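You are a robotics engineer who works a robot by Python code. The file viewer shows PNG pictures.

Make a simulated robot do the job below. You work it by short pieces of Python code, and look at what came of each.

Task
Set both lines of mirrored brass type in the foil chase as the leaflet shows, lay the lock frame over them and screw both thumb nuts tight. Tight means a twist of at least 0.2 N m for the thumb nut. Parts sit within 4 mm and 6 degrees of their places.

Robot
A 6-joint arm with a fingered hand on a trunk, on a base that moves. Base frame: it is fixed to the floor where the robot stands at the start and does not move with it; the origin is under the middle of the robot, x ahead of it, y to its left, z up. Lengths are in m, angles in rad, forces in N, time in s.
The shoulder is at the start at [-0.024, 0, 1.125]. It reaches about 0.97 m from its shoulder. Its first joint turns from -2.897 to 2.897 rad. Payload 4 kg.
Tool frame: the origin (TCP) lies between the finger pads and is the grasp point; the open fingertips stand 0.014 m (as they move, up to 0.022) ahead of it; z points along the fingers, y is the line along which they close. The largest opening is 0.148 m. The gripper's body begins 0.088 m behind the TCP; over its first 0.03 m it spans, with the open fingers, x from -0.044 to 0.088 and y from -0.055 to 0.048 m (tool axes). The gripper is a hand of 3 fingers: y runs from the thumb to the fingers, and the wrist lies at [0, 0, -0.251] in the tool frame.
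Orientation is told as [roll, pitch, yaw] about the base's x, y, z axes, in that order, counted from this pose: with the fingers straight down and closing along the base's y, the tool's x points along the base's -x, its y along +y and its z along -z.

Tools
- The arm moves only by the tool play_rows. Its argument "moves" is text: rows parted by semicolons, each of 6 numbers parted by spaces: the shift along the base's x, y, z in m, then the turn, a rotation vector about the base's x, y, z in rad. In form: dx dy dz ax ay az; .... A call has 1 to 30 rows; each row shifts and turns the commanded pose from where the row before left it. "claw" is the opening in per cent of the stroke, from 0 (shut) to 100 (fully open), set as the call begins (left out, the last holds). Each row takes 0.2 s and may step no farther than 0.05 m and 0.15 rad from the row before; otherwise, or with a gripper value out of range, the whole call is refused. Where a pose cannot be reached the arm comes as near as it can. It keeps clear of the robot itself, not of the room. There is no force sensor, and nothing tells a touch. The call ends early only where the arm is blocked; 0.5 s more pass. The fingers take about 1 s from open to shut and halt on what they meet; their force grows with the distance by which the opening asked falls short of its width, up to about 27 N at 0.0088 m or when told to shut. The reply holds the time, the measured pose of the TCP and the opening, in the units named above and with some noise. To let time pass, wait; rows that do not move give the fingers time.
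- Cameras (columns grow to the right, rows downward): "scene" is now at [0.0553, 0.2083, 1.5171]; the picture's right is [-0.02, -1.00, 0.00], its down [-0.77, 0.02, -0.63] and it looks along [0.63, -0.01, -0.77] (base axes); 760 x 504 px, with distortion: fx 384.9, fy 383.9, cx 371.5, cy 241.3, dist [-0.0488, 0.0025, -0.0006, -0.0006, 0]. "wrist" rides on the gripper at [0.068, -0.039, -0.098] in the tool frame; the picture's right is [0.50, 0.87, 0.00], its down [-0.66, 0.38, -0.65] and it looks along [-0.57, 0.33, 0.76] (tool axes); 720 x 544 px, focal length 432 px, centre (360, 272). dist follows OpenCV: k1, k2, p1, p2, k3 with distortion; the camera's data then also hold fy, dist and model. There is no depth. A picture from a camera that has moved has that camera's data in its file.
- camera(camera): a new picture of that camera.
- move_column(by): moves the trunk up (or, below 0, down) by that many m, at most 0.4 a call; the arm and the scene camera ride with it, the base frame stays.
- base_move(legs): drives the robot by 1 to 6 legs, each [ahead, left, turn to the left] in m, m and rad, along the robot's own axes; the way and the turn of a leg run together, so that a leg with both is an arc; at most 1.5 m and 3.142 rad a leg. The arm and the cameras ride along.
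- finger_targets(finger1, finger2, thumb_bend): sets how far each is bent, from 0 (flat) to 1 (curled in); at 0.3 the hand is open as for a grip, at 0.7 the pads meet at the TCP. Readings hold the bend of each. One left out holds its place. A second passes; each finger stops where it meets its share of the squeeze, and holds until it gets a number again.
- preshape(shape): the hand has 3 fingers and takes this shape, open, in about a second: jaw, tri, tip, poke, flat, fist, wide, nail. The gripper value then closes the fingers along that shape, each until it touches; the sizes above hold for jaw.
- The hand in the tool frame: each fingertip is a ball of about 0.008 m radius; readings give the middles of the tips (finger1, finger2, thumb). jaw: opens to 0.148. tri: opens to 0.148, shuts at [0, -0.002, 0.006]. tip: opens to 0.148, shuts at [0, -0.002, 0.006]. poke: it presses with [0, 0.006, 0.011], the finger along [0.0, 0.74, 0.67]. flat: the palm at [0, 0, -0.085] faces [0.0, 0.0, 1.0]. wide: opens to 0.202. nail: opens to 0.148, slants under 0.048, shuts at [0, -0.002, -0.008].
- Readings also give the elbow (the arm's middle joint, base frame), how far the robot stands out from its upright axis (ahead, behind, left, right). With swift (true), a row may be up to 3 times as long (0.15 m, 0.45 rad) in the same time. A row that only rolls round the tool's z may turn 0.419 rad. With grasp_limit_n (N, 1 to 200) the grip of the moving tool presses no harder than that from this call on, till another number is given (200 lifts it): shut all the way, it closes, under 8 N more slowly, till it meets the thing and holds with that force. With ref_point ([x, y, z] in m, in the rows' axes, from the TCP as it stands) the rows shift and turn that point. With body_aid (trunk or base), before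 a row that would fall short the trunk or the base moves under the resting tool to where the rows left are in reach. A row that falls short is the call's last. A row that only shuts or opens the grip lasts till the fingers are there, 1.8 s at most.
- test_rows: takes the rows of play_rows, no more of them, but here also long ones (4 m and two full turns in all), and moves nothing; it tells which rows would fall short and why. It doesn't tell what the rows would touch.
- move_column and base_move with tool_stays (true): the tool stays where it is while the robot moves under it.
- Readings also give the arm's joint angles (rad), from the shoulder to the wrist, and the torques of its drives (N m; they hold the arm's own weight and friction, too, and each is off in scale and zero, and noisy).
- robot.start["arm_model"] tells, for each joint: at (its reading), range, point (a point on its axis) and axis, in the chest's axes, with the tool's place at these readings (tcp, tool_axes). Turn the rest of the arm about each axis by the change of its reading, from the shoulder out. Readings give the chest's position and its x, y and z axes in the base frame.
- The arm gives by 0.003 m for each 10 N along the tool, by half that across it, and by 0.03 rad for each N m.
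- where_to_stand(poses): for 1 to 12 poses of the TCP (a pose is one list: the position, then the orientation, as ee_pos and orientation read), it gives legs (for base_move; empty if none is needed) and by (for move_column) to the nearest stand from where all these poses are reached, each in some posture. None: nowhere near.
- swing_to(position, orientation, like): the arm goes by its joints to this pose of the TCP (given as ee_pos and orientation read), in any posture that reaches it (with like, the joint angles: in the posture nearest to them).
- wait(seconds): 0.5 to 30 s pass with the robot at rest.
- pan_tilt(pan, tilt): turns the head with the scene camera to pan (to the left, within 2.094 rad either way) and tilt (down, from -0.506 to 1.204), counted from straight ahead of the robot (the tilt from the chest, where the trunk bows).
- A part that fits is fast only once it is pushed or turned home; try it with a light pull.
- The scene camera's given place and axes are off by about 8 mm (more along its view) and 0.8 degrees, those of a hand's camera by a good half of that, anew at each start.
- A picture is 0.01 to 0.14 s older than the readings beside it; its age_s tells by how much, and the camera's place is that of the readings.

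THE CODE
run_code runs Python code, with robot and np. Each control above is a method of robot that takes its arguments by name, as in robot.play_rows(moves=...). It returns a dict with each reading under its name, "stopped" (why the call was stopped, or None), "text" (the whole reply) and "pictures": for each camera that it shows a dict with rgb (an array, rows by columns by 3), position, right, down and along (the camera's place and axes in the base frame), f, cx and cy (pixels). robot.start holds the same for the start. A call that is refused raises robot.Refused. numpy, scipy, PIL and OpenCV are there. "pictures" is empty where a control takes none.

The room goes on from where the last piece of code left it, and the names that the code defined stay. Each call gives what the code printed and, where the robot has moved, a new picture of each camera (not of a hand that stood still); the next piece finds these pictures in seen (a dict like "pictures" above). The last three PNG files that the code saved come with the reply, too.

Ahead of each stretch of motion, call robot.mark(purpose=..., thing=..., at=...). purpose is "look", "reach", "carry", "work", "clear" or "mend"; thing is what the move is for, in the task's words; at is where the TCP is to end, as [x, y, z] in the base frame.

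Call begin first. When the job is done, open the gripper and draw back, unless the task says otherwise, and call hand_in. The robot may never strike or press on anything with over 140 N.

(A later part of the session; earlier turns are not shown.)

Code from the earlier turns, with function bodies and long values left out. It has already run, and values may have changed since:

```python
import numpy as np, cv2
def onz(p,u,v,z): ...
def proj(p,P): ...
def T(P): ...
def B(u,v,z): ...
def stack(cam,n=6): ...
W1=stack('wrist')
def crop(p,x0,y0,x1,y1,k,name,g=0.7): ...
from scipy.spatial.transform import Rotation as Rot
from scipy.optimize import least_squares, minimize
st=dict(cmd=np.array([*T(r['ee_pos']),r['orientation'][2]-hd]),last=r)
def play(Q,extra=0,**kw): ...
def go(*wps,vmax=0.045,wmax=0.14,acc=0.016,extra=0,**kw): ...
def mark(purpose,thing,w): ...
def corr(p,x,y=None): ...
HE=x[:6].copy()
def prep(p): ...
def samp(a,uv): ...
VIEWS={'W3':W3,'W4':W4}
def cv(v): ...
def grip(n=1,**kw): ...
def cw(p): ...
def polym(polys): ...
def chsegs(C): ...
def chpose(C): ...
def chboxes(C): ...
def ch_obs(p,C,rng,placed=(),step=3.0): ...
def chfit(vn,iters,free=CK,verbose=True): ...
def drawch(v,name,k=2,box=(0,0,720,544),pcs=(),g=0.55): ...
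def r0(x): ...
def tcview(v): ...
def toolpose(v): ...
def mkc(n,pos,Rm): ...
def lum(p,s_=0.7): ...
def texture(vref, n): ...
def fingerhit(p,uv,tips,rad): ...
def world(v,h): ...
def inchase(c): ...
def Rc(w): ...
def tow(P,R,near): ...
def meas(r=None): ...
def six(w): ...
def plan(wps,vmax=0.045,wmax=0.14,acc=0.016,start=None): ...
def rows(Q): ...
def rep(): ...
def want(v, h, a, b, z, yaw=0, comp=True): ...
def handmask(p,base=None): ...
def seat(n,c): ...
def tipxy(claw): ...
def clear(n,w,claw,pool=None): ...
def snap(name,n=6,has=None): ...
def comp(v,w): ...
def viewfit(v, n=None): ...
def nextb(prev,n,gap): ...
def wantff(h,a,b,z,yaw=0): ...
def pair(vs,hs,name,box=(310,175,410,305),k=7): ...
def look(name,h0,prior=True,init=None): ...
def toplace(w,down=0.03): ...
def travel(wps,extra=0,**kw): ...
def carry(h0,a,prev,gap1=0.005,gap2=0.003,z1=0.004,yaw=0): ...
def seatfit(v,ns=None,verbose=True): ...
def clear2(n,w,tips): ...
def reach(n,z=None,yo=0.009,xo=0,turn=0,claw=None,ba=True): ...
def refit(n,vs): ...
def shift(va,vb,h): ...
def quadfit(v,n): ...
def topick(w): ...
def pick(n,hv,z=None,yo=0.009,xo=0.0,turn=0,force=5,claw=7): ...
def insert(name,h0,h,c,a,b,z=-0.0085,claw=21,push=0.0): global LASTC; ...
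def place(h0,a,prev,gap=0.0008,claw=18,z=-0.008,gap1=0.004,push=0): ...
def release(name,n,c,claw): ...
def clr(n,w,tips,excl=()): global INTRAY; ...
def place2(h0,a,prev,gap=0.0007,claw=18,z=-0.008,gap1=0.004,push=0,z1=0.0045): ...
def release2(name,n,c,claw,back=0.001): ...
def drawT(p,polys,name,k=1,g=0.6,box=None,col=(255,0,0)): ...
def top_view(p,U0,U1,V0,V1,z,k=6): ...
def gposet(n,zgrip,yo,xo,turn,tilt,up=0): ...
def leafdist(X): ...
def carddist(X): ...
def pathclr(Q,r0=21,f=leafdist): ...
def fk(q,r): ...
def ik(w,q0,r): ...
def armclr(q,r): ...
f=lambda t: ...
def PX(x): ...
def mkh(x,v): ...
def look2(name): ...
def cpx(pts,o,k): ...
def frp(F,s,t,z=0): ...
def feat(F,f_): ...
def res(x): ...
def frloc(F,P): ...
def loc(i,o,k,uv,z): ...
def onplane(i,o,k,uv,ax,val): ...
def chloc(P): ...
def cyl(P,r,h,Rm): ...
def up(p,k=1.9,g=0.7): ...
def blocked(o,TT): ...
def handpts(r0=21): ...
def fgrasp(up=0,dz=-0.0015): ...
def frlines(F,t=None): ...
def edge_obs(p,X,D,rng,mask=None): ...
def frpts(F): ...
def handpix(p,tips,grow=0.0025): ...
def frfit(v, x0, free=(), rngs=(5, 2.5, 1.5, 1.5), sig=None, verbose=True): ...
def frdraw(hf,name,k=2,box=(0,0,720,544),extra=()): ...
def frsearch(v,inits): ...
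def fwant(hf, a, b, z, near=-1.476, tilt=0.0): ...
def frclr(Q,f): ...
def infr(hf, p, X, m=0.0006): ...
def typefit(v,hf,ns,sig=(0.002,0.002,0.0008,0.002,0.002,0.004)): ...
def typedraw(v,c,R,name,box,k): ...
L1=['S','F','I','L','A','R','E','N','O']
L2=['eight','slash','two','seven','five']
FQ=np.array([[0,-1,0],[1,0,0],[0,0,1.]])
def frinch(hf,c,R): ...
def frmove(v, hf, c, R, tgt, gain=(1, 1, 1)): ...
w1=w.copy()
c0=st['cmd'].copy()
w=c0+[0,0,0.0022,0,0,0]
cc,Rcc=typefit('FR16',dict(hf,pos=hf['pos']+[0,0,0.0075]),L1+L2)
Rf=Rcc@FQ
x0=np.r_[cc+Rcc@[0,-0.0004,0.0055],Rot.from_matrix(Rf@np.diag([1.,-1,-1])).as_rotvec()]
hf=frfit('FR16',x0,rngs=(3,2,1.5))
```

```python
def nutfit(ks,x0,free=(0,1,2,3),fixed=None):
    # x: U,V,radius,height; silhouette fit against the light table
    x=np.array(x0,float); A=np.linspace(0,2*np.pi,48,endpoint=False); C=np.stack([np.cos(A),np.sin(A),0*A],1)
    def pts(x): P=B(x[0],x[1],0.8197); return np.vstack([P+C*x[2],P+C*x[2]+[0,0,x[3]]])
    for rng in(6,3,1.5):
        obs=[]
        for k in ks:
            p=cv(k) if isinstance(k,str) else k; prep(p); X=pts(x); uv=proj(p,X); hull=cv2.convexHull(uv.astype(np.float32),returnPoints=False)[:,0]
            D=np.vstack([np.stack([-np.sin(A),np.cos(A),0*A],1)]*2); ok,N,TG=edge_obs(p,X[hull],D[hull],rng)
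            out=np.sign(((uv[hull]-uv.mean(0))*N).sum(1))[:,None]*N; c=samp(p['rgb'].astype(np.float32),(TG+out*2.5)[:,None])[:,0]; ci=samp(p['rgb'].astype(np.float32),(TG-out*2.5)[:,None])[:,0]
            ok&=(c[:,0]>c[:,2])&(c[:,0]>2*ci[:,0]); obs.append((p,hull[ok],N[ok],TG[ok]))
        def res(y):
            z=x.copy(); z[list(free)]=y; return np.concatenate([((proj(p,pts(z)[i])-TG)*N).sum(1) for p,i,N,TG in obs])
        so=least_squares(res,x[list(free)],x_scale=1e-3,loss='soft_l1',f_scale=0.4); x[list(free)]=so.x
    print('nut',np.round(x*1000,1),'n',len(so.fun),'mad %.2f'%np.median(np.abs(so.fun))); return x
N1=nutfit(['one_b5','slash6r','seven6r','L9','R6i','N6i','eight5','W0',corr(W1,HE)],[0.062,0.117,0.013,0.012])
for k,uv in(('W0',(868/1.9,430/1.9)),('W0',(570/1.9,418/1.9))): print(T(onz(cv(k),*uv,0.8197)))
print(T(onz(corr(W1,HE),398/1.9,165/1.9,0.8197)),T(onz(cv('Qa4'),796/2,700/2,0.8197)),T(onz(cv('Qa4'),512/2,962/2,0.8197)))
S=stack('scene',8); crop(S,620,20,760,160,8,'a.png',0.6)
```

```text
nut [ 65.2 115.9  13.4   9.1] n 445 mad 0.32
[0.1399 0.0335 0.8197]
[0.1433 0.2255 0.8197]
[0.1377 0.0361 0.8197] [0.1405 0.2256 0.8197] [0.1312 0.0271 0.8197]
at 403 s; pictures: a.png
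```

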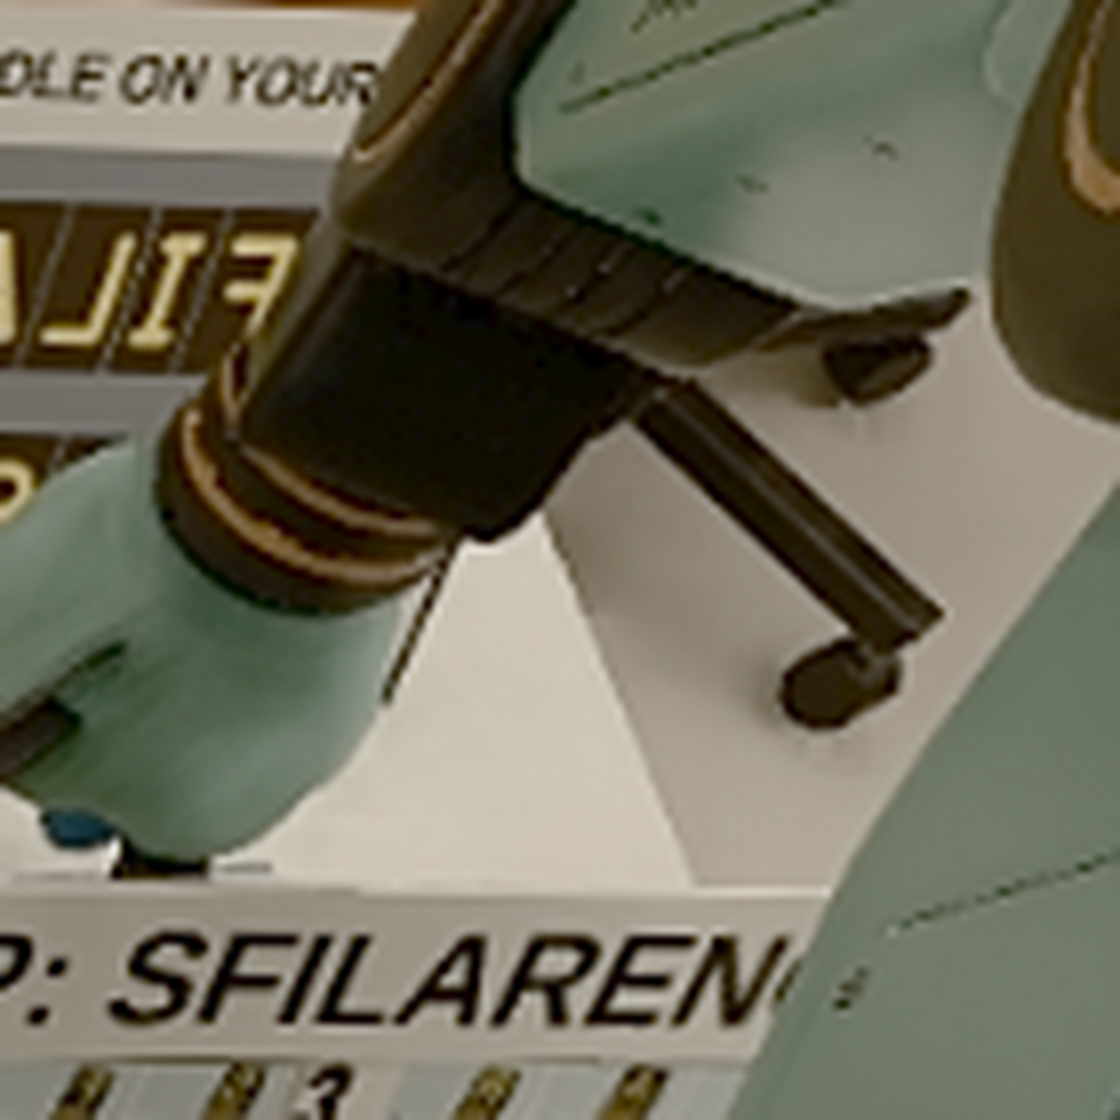

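```python
def leafdist(X):
    q=np.array([T(x) for x in X]); a=np.array([0.030,0.82]); b=np.array([0.185,1.085]); t=np.clip((q[:,1:]-a)@(b-a)/((b-a)@(b-a)),0,1)
    dv=np.linalg.norm(q[:,1:]-a-t[:,None]*(b-a),axis=1); du=np.maximum(0,np.maximum(q[:,0]-(0.5545+0.0045*t),0.136+0.003*t-q[:,0])); d=np.hypot(np.maximum(dv-0.003,0),du)
    a=np.array([0.212,0.82]); b=np.array([0.165,1.05]); t=np.clip((q[:,1:]-a)@(b-a)/((b-a)@(b-a)),0,1); dv=np.linalg.norm(q[:,1:]-a-t[:,None]*(b-a),axis=1)
    for u in(0.235,0.47): d=np.minimum(d,np.hypot(dv,np.maximum(np.abs(q[:,0]-u)-0.015,0)))
    return d
wn=np.array([N1[0],N1[1],0.8197+0.0145,0.3,0,0]); wh=wn+[0,0,0.026,0,0,0]
c=st['cmd'].copy(); w1=np.array([c[0]-0.004,c[1],0.892,c[3],0,0])
wps=[(0.17,0.315,0.902,-1.15),(0.075,0.255,0.90,-0.5),(0.06,0.165,0.88,0.1),wh]
Q=plan(wps,acc=0.012,start=w1); print(len(Q),[float(x[0]) for x in pathclr(Q,30)],min(pathclr(Q,76,carddist)))
rr=st['last']; q=rr['joint angles']; out=[]
for w_ in Q: q,e=ik(w_,q,rr); out.append((armclr(q,rr)[0],round(q[6],2),round(e,4)))
print(out)
if min(x[0] for x in pathclr(Q,30))>12 and min(o[0] for o in out)>75:
    mark('clear','lock frame',w1); go(c+[0,0,0.015,0,0,0],w1,acc=0.012); snap('FR17',has=[])
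    mark('reach','thumb nut',wn); travel(wps,claw=26); snap('NA1',has=[])
    up(VIEWS['FR17'],1.8,0.55).save('a.png'); crop(VIEWS['NA1'],270,130,430,290,7,'b.png',0.4)
```

```text
18 [97.5, 94.7, 87.2, 74.6, 57.9, 42.6, 28.0, 14.2, 7.7, 18.7, 29.9, 22.2, 16.9, 16.5, 15.3, 12.7, 10.6, 9.8] (np.float64(78.4), 7)
[(145.7, np.float64(-0.6), np.float64(0.0)), (145.2, np.float64(-0.63), np.float64(0.0)), (143.9, np.float64(-0.72), np.float64(0.0)), (139.2, np.float64(-0.86), np.float64(0.0)), (129.8, np.float64(-1.04), np.float64(0.0)), (119.4, np.float64(-1.22), np.float64(0.0)), (109.3, np.float64(-1.39), np.float64(0.0)), (102.9, np.float64(-1.56), np.float64(0.0)), (98.8, np.float64(-1.73), np.float64(0.0)), (94.1, np.float64(-1.89), np.float64(0.0)), (87.4, np.float64(-2.05), np.float64(0.0)), (82.1, np.float64(-2.22), np.float64(0.0)), (78.4, np.float64(-2.38), np.float64(0.0)), (78.5, np.float64(-2.55), np.float64(0.0)), (78.7, np.float64(-2.72), np.float64(0.0)), (79.0, np.float64(-2.86), np.float64(0.0)), (80.1, np.float64(-2.94), np.float64(0.0)), (80.7, np.float64(-2.97), np.float64(0.0))]
at 403 s; pictures: none, as the robot has not moved
```

```python
print([(float(a),b) for a,b in pathclr(Q,30)])
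for psi in(0.25,0.1,-0.1,-0.3,-0.457,-0.7):
    print(psi,[(float(a),b) for a,b in pathclr([np.r_[wn[:2],wn[2]+dz,psi,0,0] for dz in(0,0.026,0.05)],28)])
```

```text
[(97.5, 28), (94.7, 28), (87.2, 28), (74.6, 28), (57.9, 28), (42.6, 28), (28.0, 28), (14.2, 28), (7.7, 28), (18.7, 28), (29.9, 25), (22.2, 25), (16.9, 25), (16.5, 25), (15.3, 23), (12.7, 23), (10.6, 22), (9.8, 21)]
0.25 [(9.8, 23), (9.8, 21), (10.0, 21)]
0.1 [(9.8, 23), (9.8, 21), (10.0, 21)]
-0.1 [(9.8, 23), (9.8, 21), (10.0, 21)]
-0.3 [(9.8, 23), (8.3, 4), (9.8, 4)]
-0.457 [(9.8, 23), (3.5, 4), (3.4, 4)]
-0.7 [(9.8, 23), (3.8, 4), (-2.5, 4)]
at 403 s; pictures: none, as the robot has not moved
```

```python
def pathclr(Q,r0=21,f=None):
    H=handpts(r0); out=[]; f=f or leafdist
    for w in Q:
        X=B(*w[:3])+H[:,:3]@Rc(six(w)).T; d=f(X)-H[:,3]; out.append((round(float(d.min()*1000),1),int(d.argmin())))
    return out
wn[3]=0.25; wh=wn+[0,0,0.026,0,0,0]
wps=[(0.16,0.325,0.90,-1.1),(0.06,0.265,0.895,-0.4),(0.055,0.165,0.878,0.12),wh]
Q=plan(wps,acc=0.012,start=w1); print(len(Q),pathclr(Q,30),min(pathclr(Q,76,carddist)))
q=rr['joint angles']; out=[]
for w_ in Q: q,e=ik(w_,q,rr); out.append((armclr(q,rr)[0],round(float(q[6]),2),round(float(e),4)))
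print(min(out),out[-1])
if min(x[0] for x in pathclr(Q,30))>15 and min(o[0] for o in out)>75:
    mark('clear','lock frame',w1); go(c+[0,0,0.015,0,0,0],w1,acc=0.012); snap('FR17',has=[])
    mark('reach','thumb nut',wn); travel(wps,claw=26); snap('NA1',has=[])
    up(VIEWS['FR17'],1.8,0.55).save('a.png'); crop(VIEWS['NA1'],270,130,430,290,7,'b.png',0.4)
```

```text
18 [(82.3, 18), (81.8, 18), (81.3, 18), (73.8, 28), (56.9, 28), (46.4, 28), (45.0, 28), (33.5, 28), (35.2, 28), (47.9, 28), (60.6, 28), (52.3, 25), (42.2, 25), (36.1, 25), (34.5, 23), (28.7, 22), (24.1, 21), (22.4, 21)] (75.3, 7)
(80.6, -2.9, 0.0) (80.7, -2.92, 0.0)
t 403.9 at [ 0.2655  0.3397  0.8937 -1.4702] err mm [1.1 1.9 1.7] mrad [ 7. -0. -1.] w 0.1367 q7 -0.609 tips [[65.2, 39.2, 6.0], [-65.3, 39.0, 6.1], [-1.0, -76.1, 5.2]]
rows 17 wmax 0.14
t 407.7 at [0.066  0.1185 0.8612 0.2508] err mm [0.7 2.7 1. ] mrad [1. 2. 3.] w 0.0391 q7 -2.915 tips [[23.5, 13.6, 6.0], [-23.2, 14.6, 6.1], [0.7, -26.6, 6.1]]
at 408 s; pictures: scene, wrist, a.png, b.png
```

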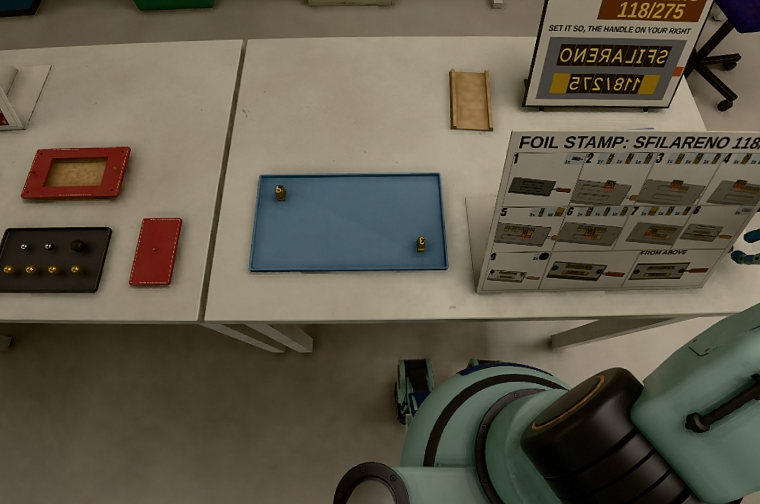

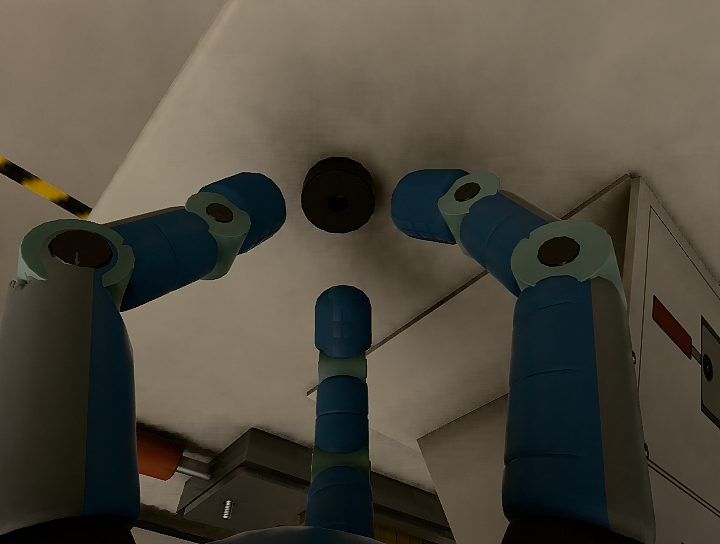

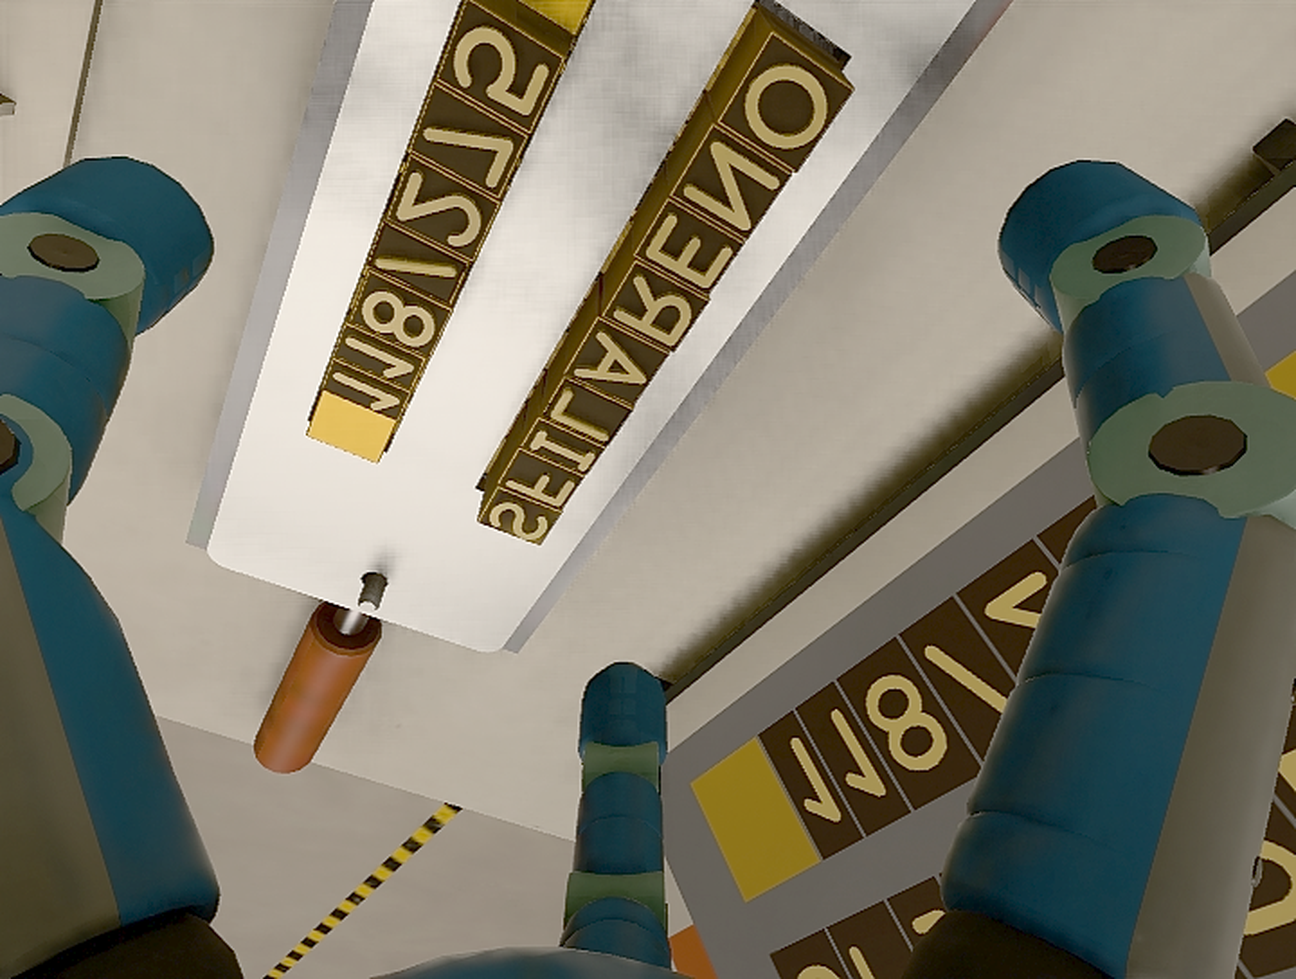

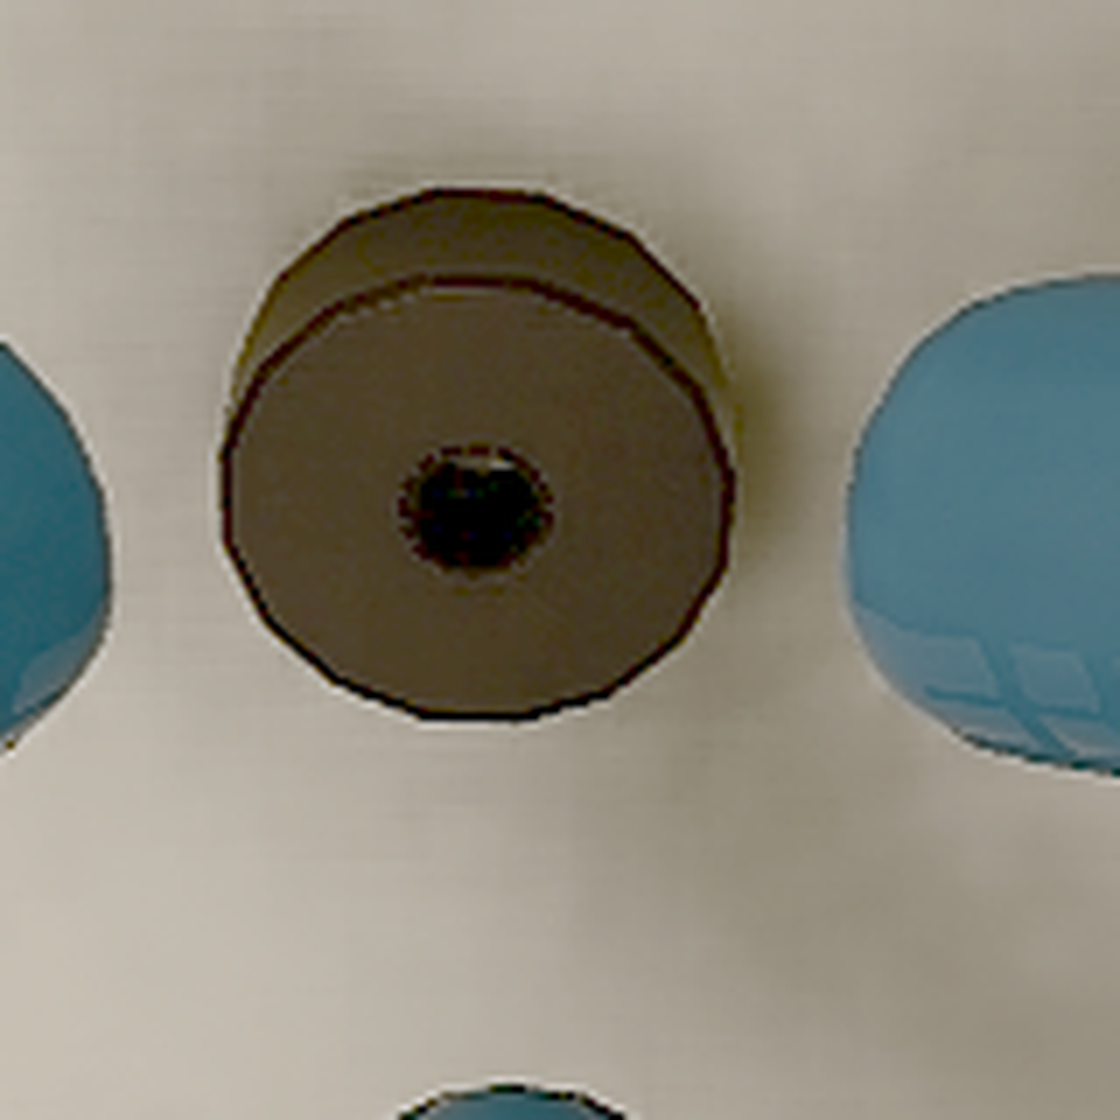

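```python
import inspect
print(st['cmd'])
print(meas())
```

```text
[0.0652 0.1159 0.8602 0.25   0.     0.    ]
[0.066  0.1185 0.8612 0.2508 0.0016 0.0027]
at 408 s; pictures: none, as the robot has not moved
```

```python
rep()
x=nutfit(['NA1'],[0.0652,0.1159,0.01325,0.0095],free=(0,1))
x=nutfit(['NA1'],x,free=(0,1,2,3))
t0,R0_=toolpose('NA1'); print(T(t0), R0_.T@(B(x[0],x[1],0.8197)-t0))
A=np.linspace(0,2*np.pi,49); C=np.stack([np.cos(A),np.sin(A),0*A],1); P=B(x[0],x[1],0.8197)
drawT(cv('NA1'),[P+C*x[2],P+C*x[2]+[0,0,x[3]],P+C*0.003+[0,0,x[3]]],'a.png',k=5,g=0.45,box=(240,120,440,300))
up(VIEWS['NA1'],2,0.6).save('b.png') if hasattr(up(VIEWS['NA1'],2,0.6),'save') else None
print(st['last']['text'])
```

```text
t 407.7 at [0.066  0.1185 0.8612 0.2508] err mm [0.7 2.7 1. ] mrad [1. 2. 3.] w 0.0391 q7 -2.915 tips [[23.5, 13.6, 6.0], [-23.2, 14.6, 6.1], [0.7, -26.6, 6.1]]
nut [ 64.1 119.4  13.2   9.5] n 49 mad 0.39
nut [ 64.1 119.3  13.3   9.8] n 49 mad 0.13
[0.066  0.1185 0.8612] [-0.0004 -0.002   0.0415]
clock: 407.7
ee_pos: [0.4412, 0.0973, 0.8612]
orientation: [-0.001, 0.003, -0.867]
width: 0.0391
shape: jaw
bend: [0.6, 0.6, 0.59]
fingertips: [[0.0235, 0.0136, 0.006], [-0.0232, 0.0146, 0.0061], [0.0007, -0.0266, 0.0061]]
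joint angles: [0.969, 0.757, 0.0, 1.6, 0.164, 0.714, -2.915]
joint torques: [2.61, -22.04, 0.19, -6.97, -0.2, 0.12, 0.15]
elbow: [0.5902, 0.3055, 1.3488]
joints allow a turn about the tool's z of: [5.934, 0.0]
trunk travel left (down, up): [-0.275, 0.042]
robot x, y, heading: [0.7286, 0.5598, -1.125]
stands out: [0.347, 0.278, 0.334, 0.537]
chest position: [0.7054, 0.6085, 1.1304]
chest axes: [[0.4288, -0.8937, -0.1322], [0.9016, 0.4326, 0.0], [0.0572, -0.1192, 0.9912]]
head pan, tilt: [0.0, 1.199]
at 408 s; pictures: a.png, b.png
```

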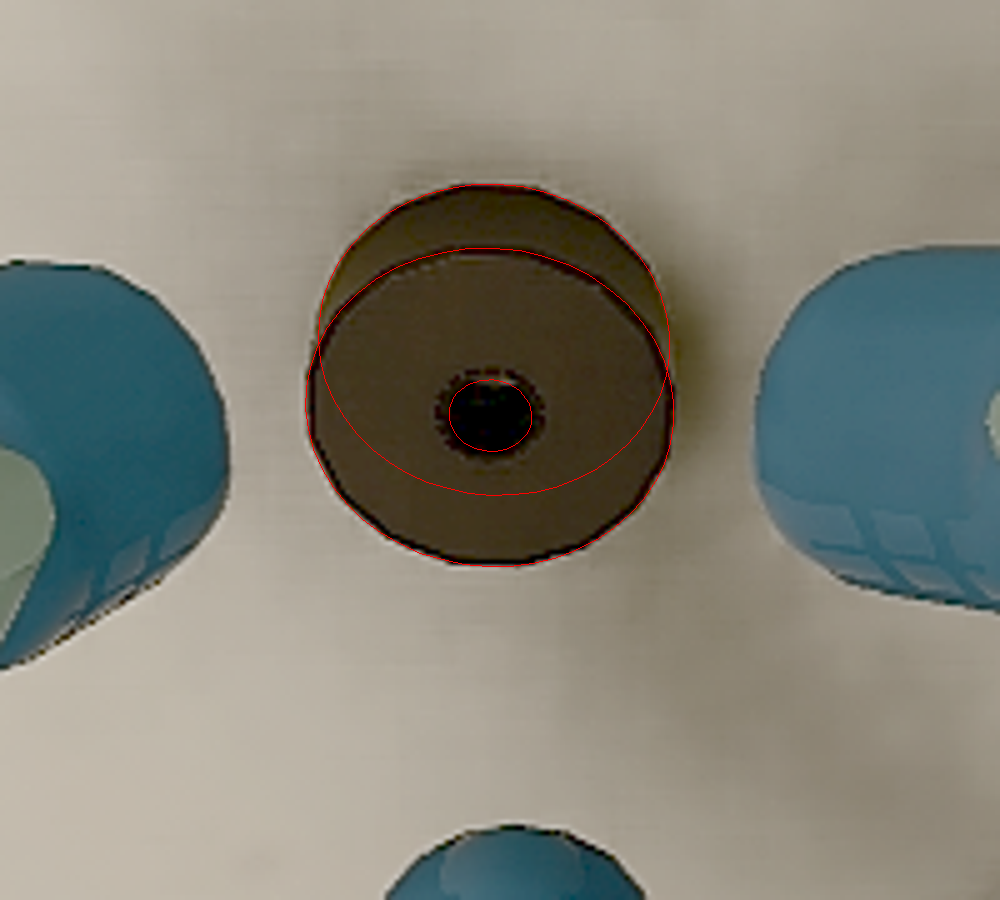

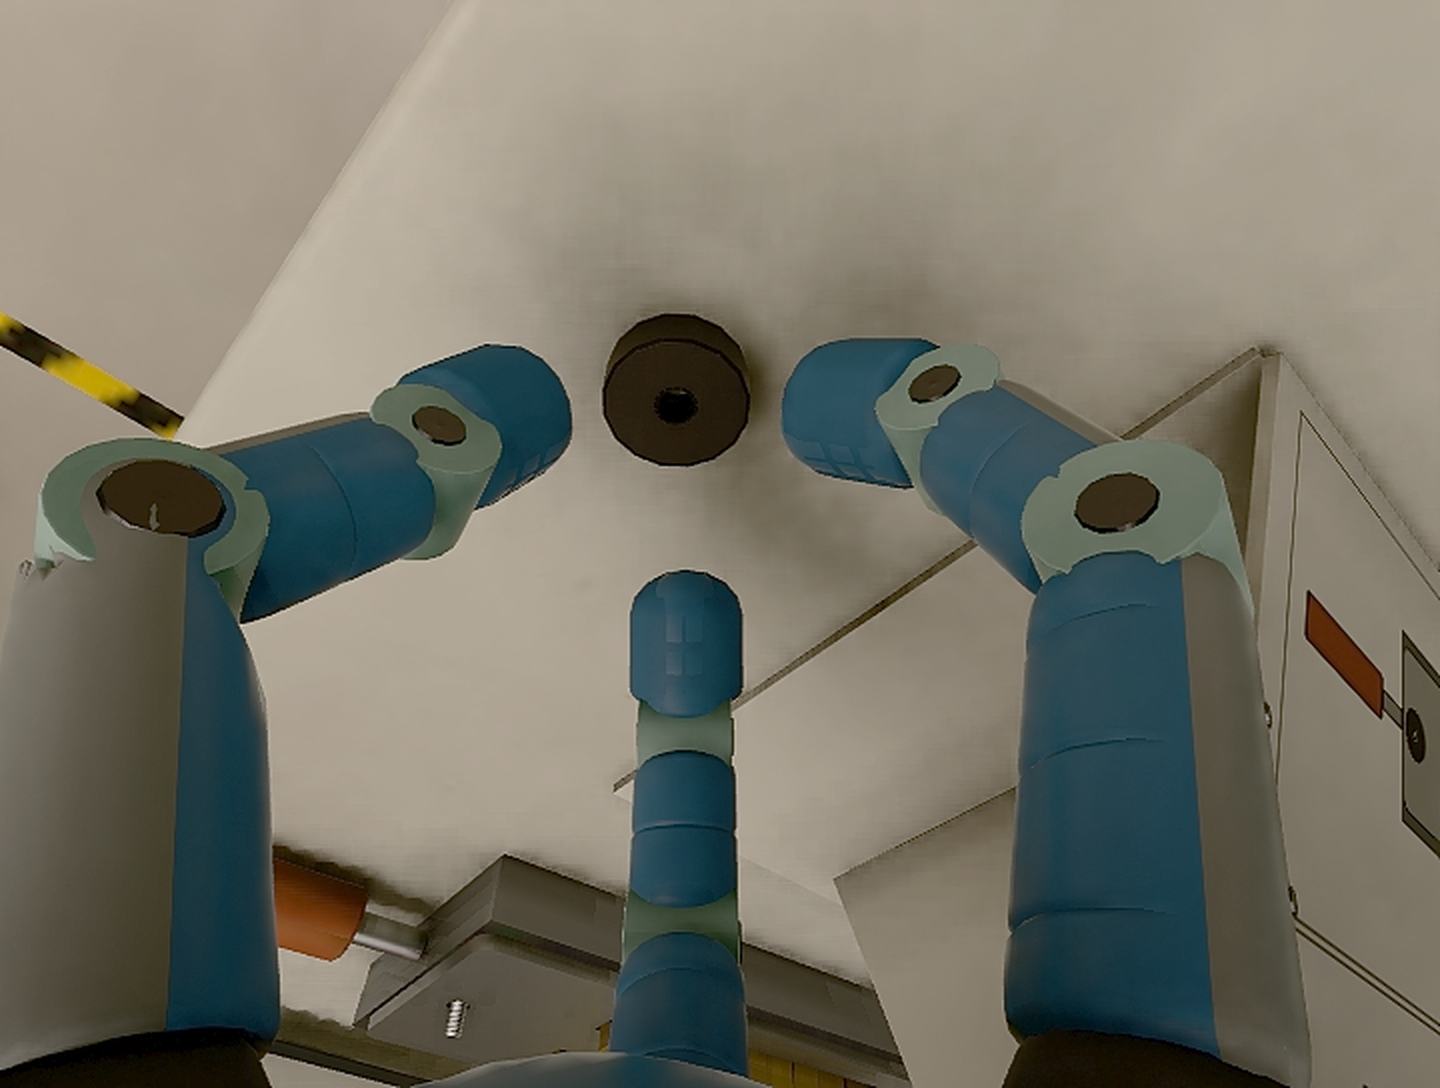

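```python
N1=np.array([0.0641,0.1193])
wn=comp('NA1',(N1[0],N1[1],0.8197+0.0145,0.25)); print(wn)
mark('reach','thumb nut',wn)
go(wn,acc=0.006,extra=1)
p=snap('NA2',has=[])
t0,R0_=toolpose('NA2'); print(T(t0), R0_.T@(B(N1[0],N1[1],0.8197)-t0))
crop(p,200,150,520,400,4,'a.png',0.55)
print(st['last']['joint torques'])
```

```text
[ 0.0634  0.1166  0.8332  0.2492 -0.0008 -0.0014]
t 409.2 at [0.0652 0.1193 0.8344 0.2488] err mm [1.8 2.6 1.2] mrad [-0.  3.  3.] w 0.0396 q7 -2.918 tips [[23.5, 13.6, 6.0], [-23.2, 14.6, 6.1], [0.7, -26.6, 6.1]]
[0.0652 0.1193 0.8344] [ 0.0002 -0.0011  0.0147]
[2.68, -20.45, 0.36, -5.52, -0.12, -0.18, 0.07]
at 409 s; pictures: scene, wrist, a.png
```

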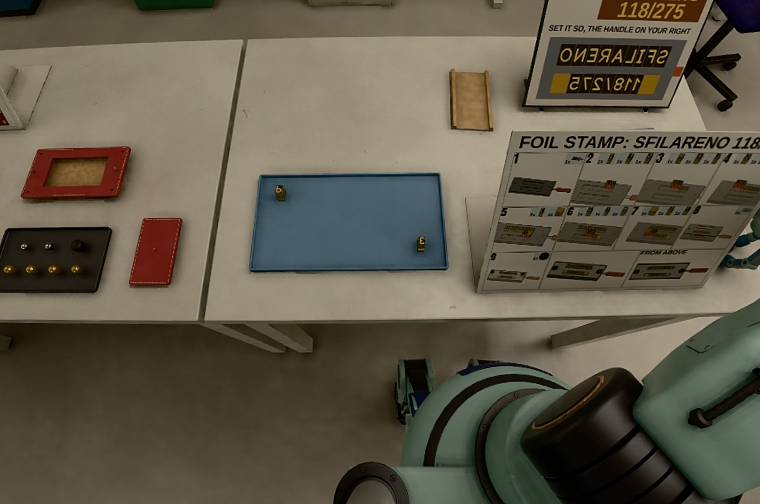

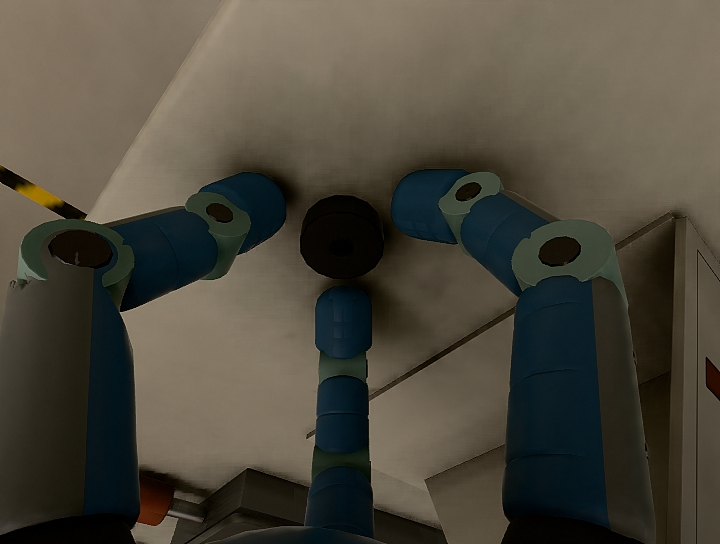

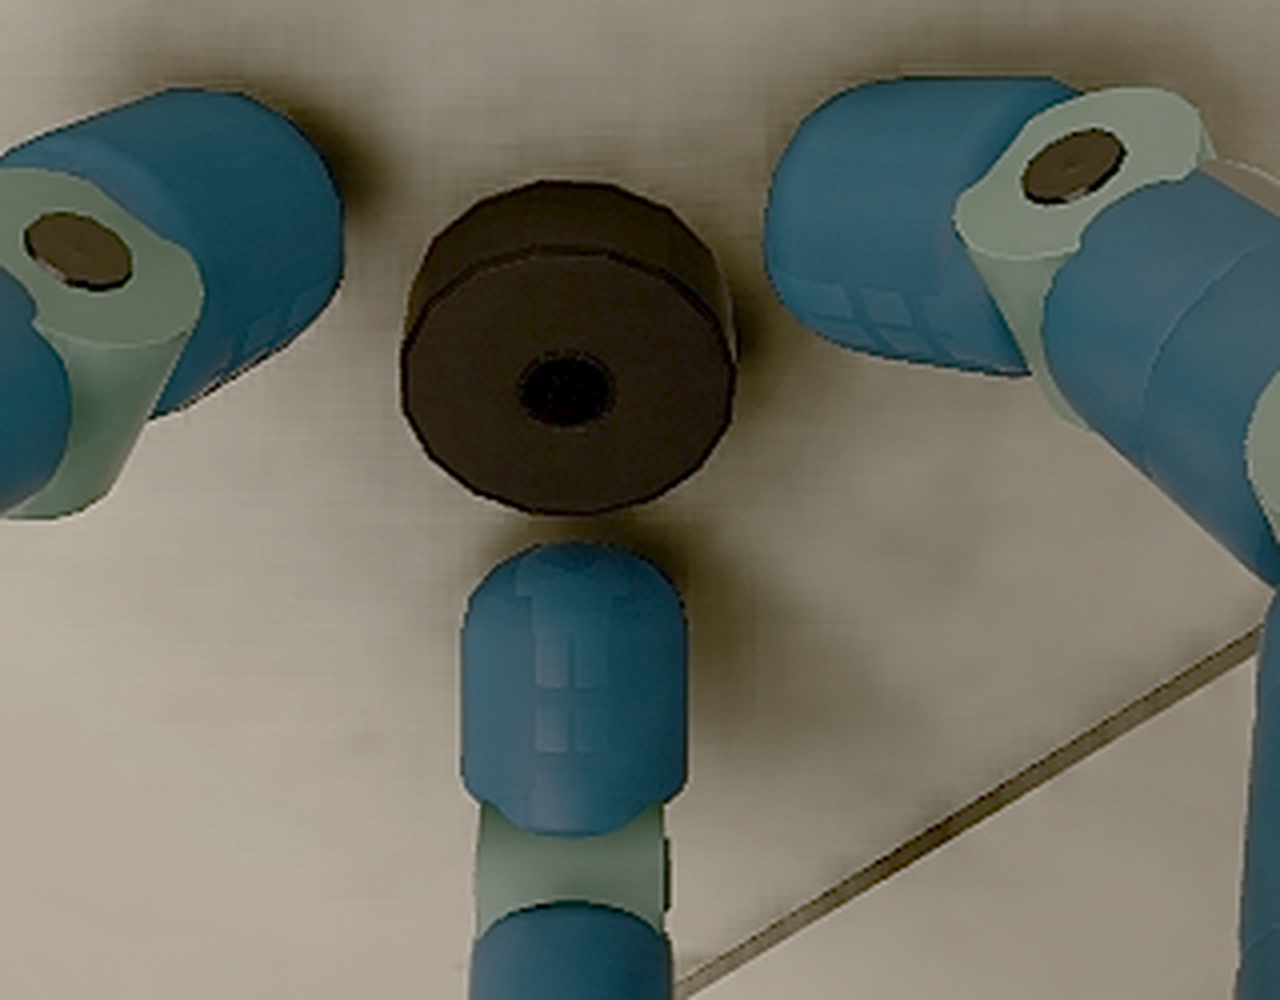

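```python
w=st['cmd'].copy(); w[2]-=0.0007
r=play(np.array([st['cmd'],w]),extra=3,claw=0,grasp_limit_n=12); rep()
p=snap('NA3',has=[])
t0,R0_=toolpose('NA3'); print(T(t0))
crop(p,200,150,520,400,4,'a.png',0.55)
print(st['last']['joint torques'], st['last']['bend'])
```

```text
t 410.8 at [0.0654 0.1179 0.8345 0.2488] err mm [2.  1.3 2. ] mrad [-0.  4.  5.] w 0.0245 q7 -2.916 tips [[17.5, 9.7, 4.9], [-14.6, 9.4, 4.8], [0.2, -18.0, 4.5]]
[0.0654 0.1179 0.8345]
[2.22, -20.02, 0.55, -5.51, -0.14, 0.1, 0.17] [0.64, 0.65, 0.64]
at 411 s; pictures: scene, wrist, a.png
```

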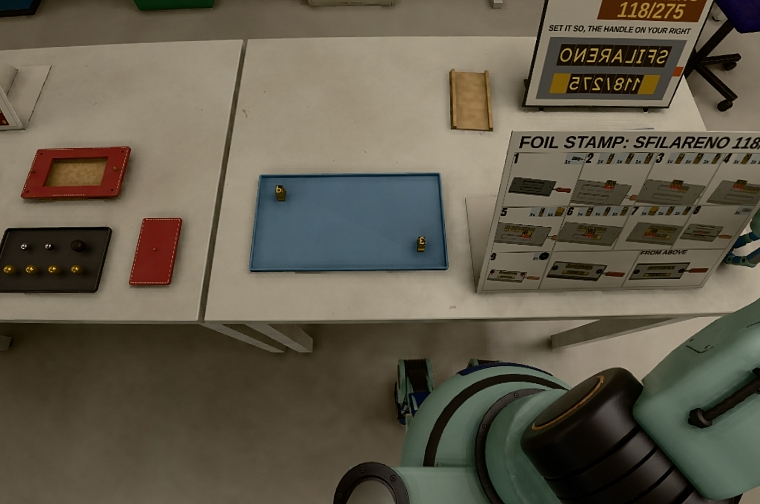

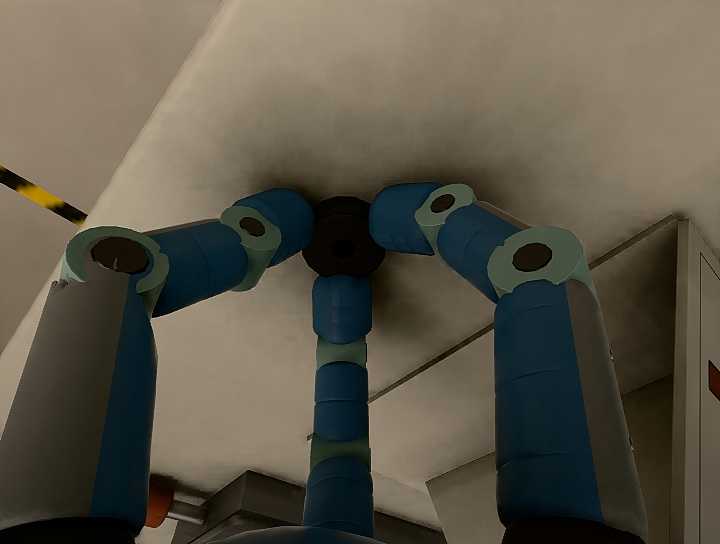

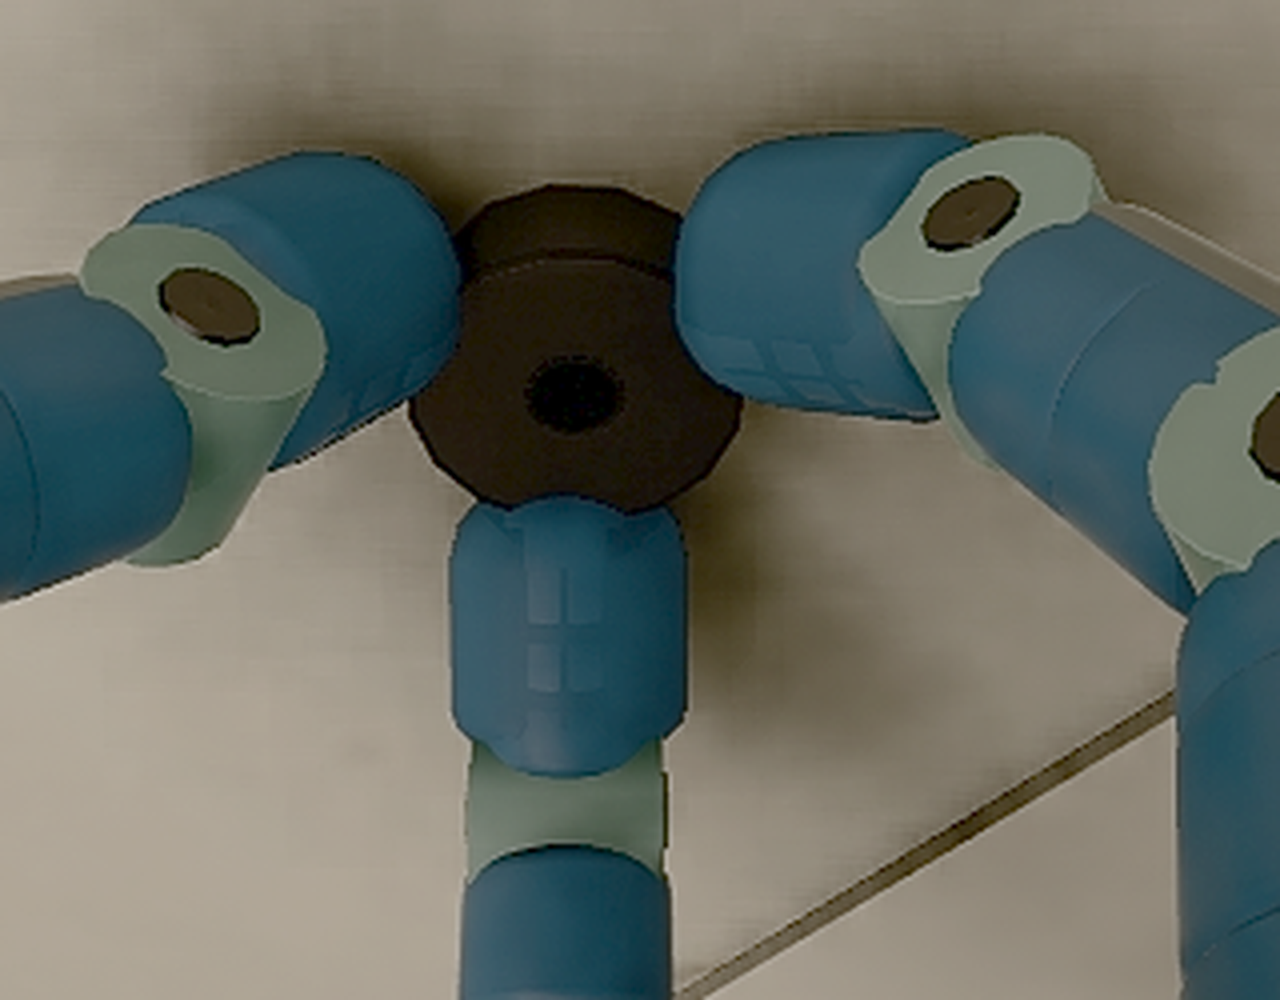

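```python
w=st['cmd'].copy(); w[2]+=0.016
mark('carry','thumb nut',(0.376,0.306,0.872))
go(w,acc=0.003,vmax=0.008)
p=snap('NA4',has=[])
crop(p,200,150,520,400,4,'a.png',0.55)
print(st['last']['joint torques'], st['last']['bend'])
```

```text
t 412.3 at [0.0649 0.1182 0.8495 0.2488] err mm [1.5 1.6 1. ] mrad [-0.  5.  5.] w 0.0245 q7 -2.915 tips [[17.0, 8.7, 5.5], [-14.6, 9.4, 4.8], [0.2, -18.0, 4.5]]
[2.77, -22.05, 0.3, -6.91, -0.16, 0.07, 0.09] [0.64, 0.66, 0.64]
at 412 s; pictures: scene, wrist, a.png
```

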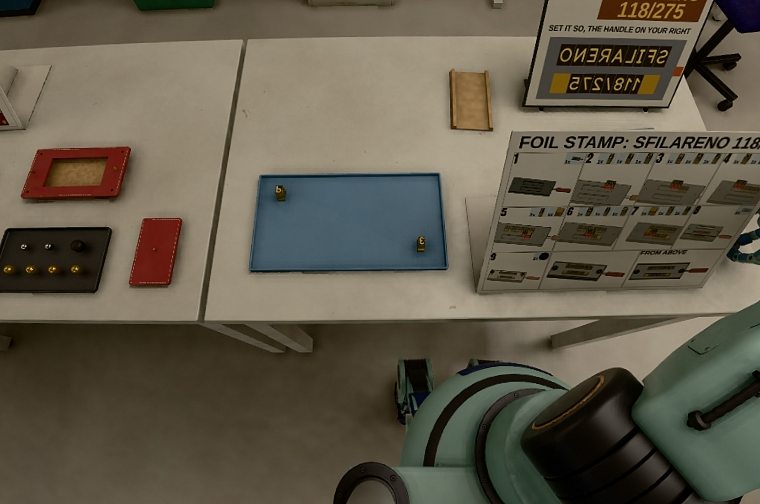

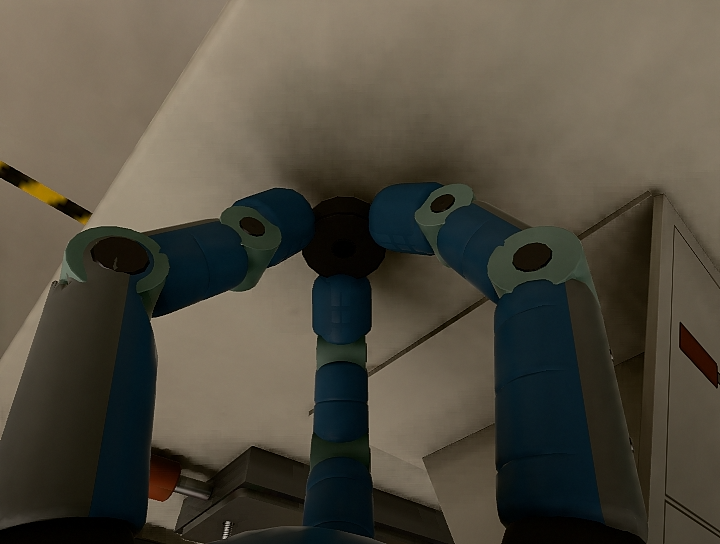

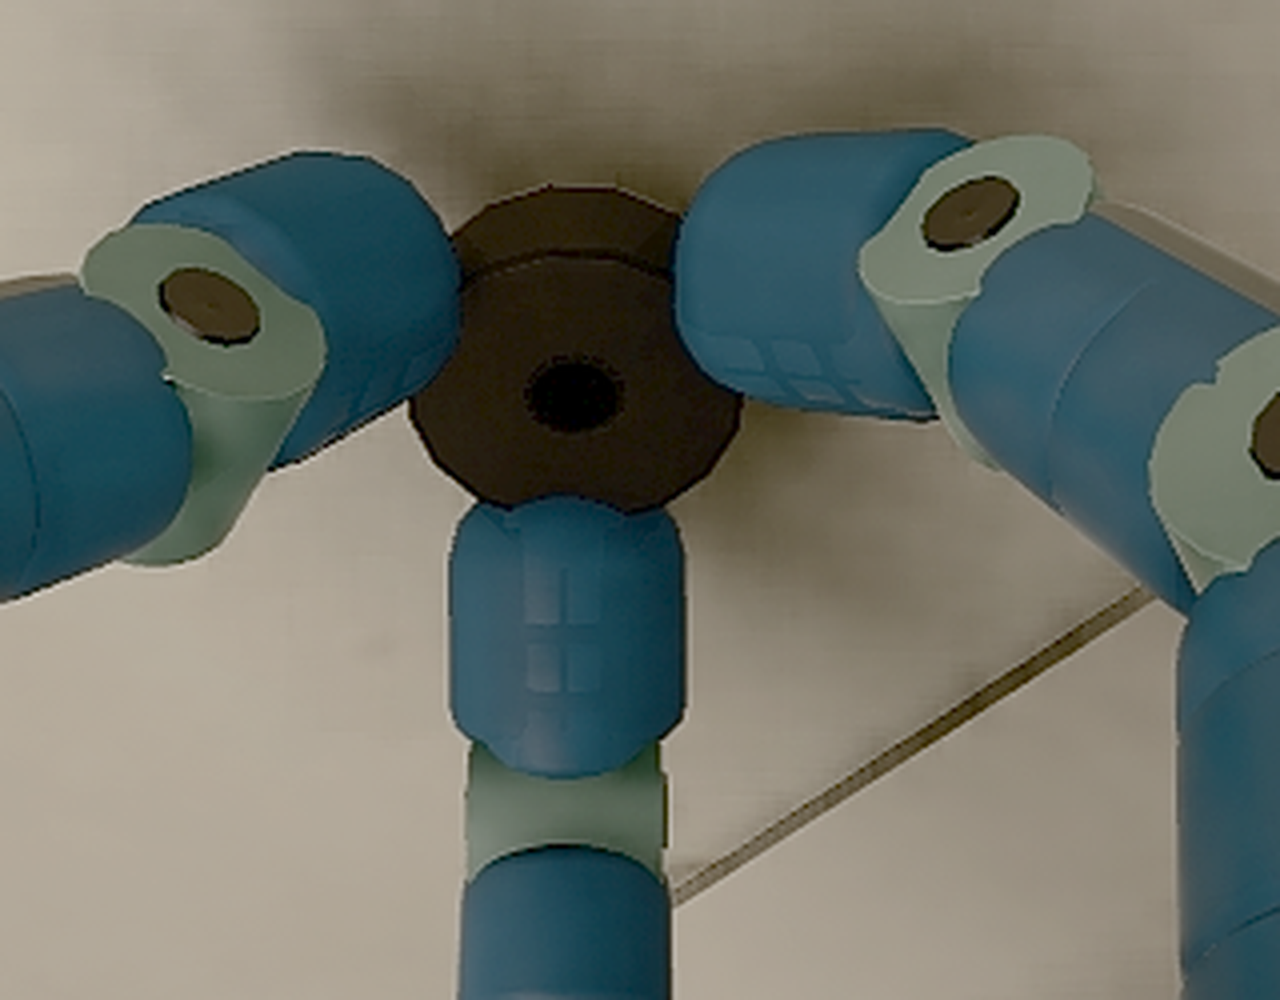

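```python
def circ(c,ax,r,n=64,h=0):
    ax=np.array(ax,float); ax/=np.linalg.norm(ax); e1=np.cross([0,1,0],ax); e1/=np.linalg.norm(e1); e2=np.cross(ax,e1)
    A=np.linspace(0,2*np.pi,n,endpoint=False); C=np.outer(np.cos(A),e1)+np.outer(np.sin(A),e2); D=-np.outer(np.sin(A),e1)+np.outer(np.cos(A),e2)
    return np.array(c)+h*ax+r*C,D
def nutdraw(p,x,name,box=(280,175,410,300),k=8,g=0.4,extra=[]):
    ax=[x[3],x[4],1]; pl=[]
    for r_,h in((0.01325,0),(0.01325,0.0098),(0.0038,0)):
        X,_=circ(x[:3],ax,r_,h=h); pl.append(np.vstack([X,X[:1]]))
    return drawT(p,pl+extra,name,k=k,g=g,box=box)
pt=tcview('NA4')
x0=np.array([-0.0003,0.0,0.0049,0,0])
nutdraw(pt,x0,'a.png')
crop(VIEWS['NA4'],280,175,410,300,8,'b.png',0.33)
crop(VIEWS['NA2'],280,175,410,300,8,'c.png',0.33)
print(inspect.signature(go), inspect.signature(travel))
```

```text
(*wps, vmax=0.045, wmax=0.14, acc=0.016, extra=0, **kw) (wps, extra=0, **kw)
at 412 s; pictures: a.png, b.png, c.png
```

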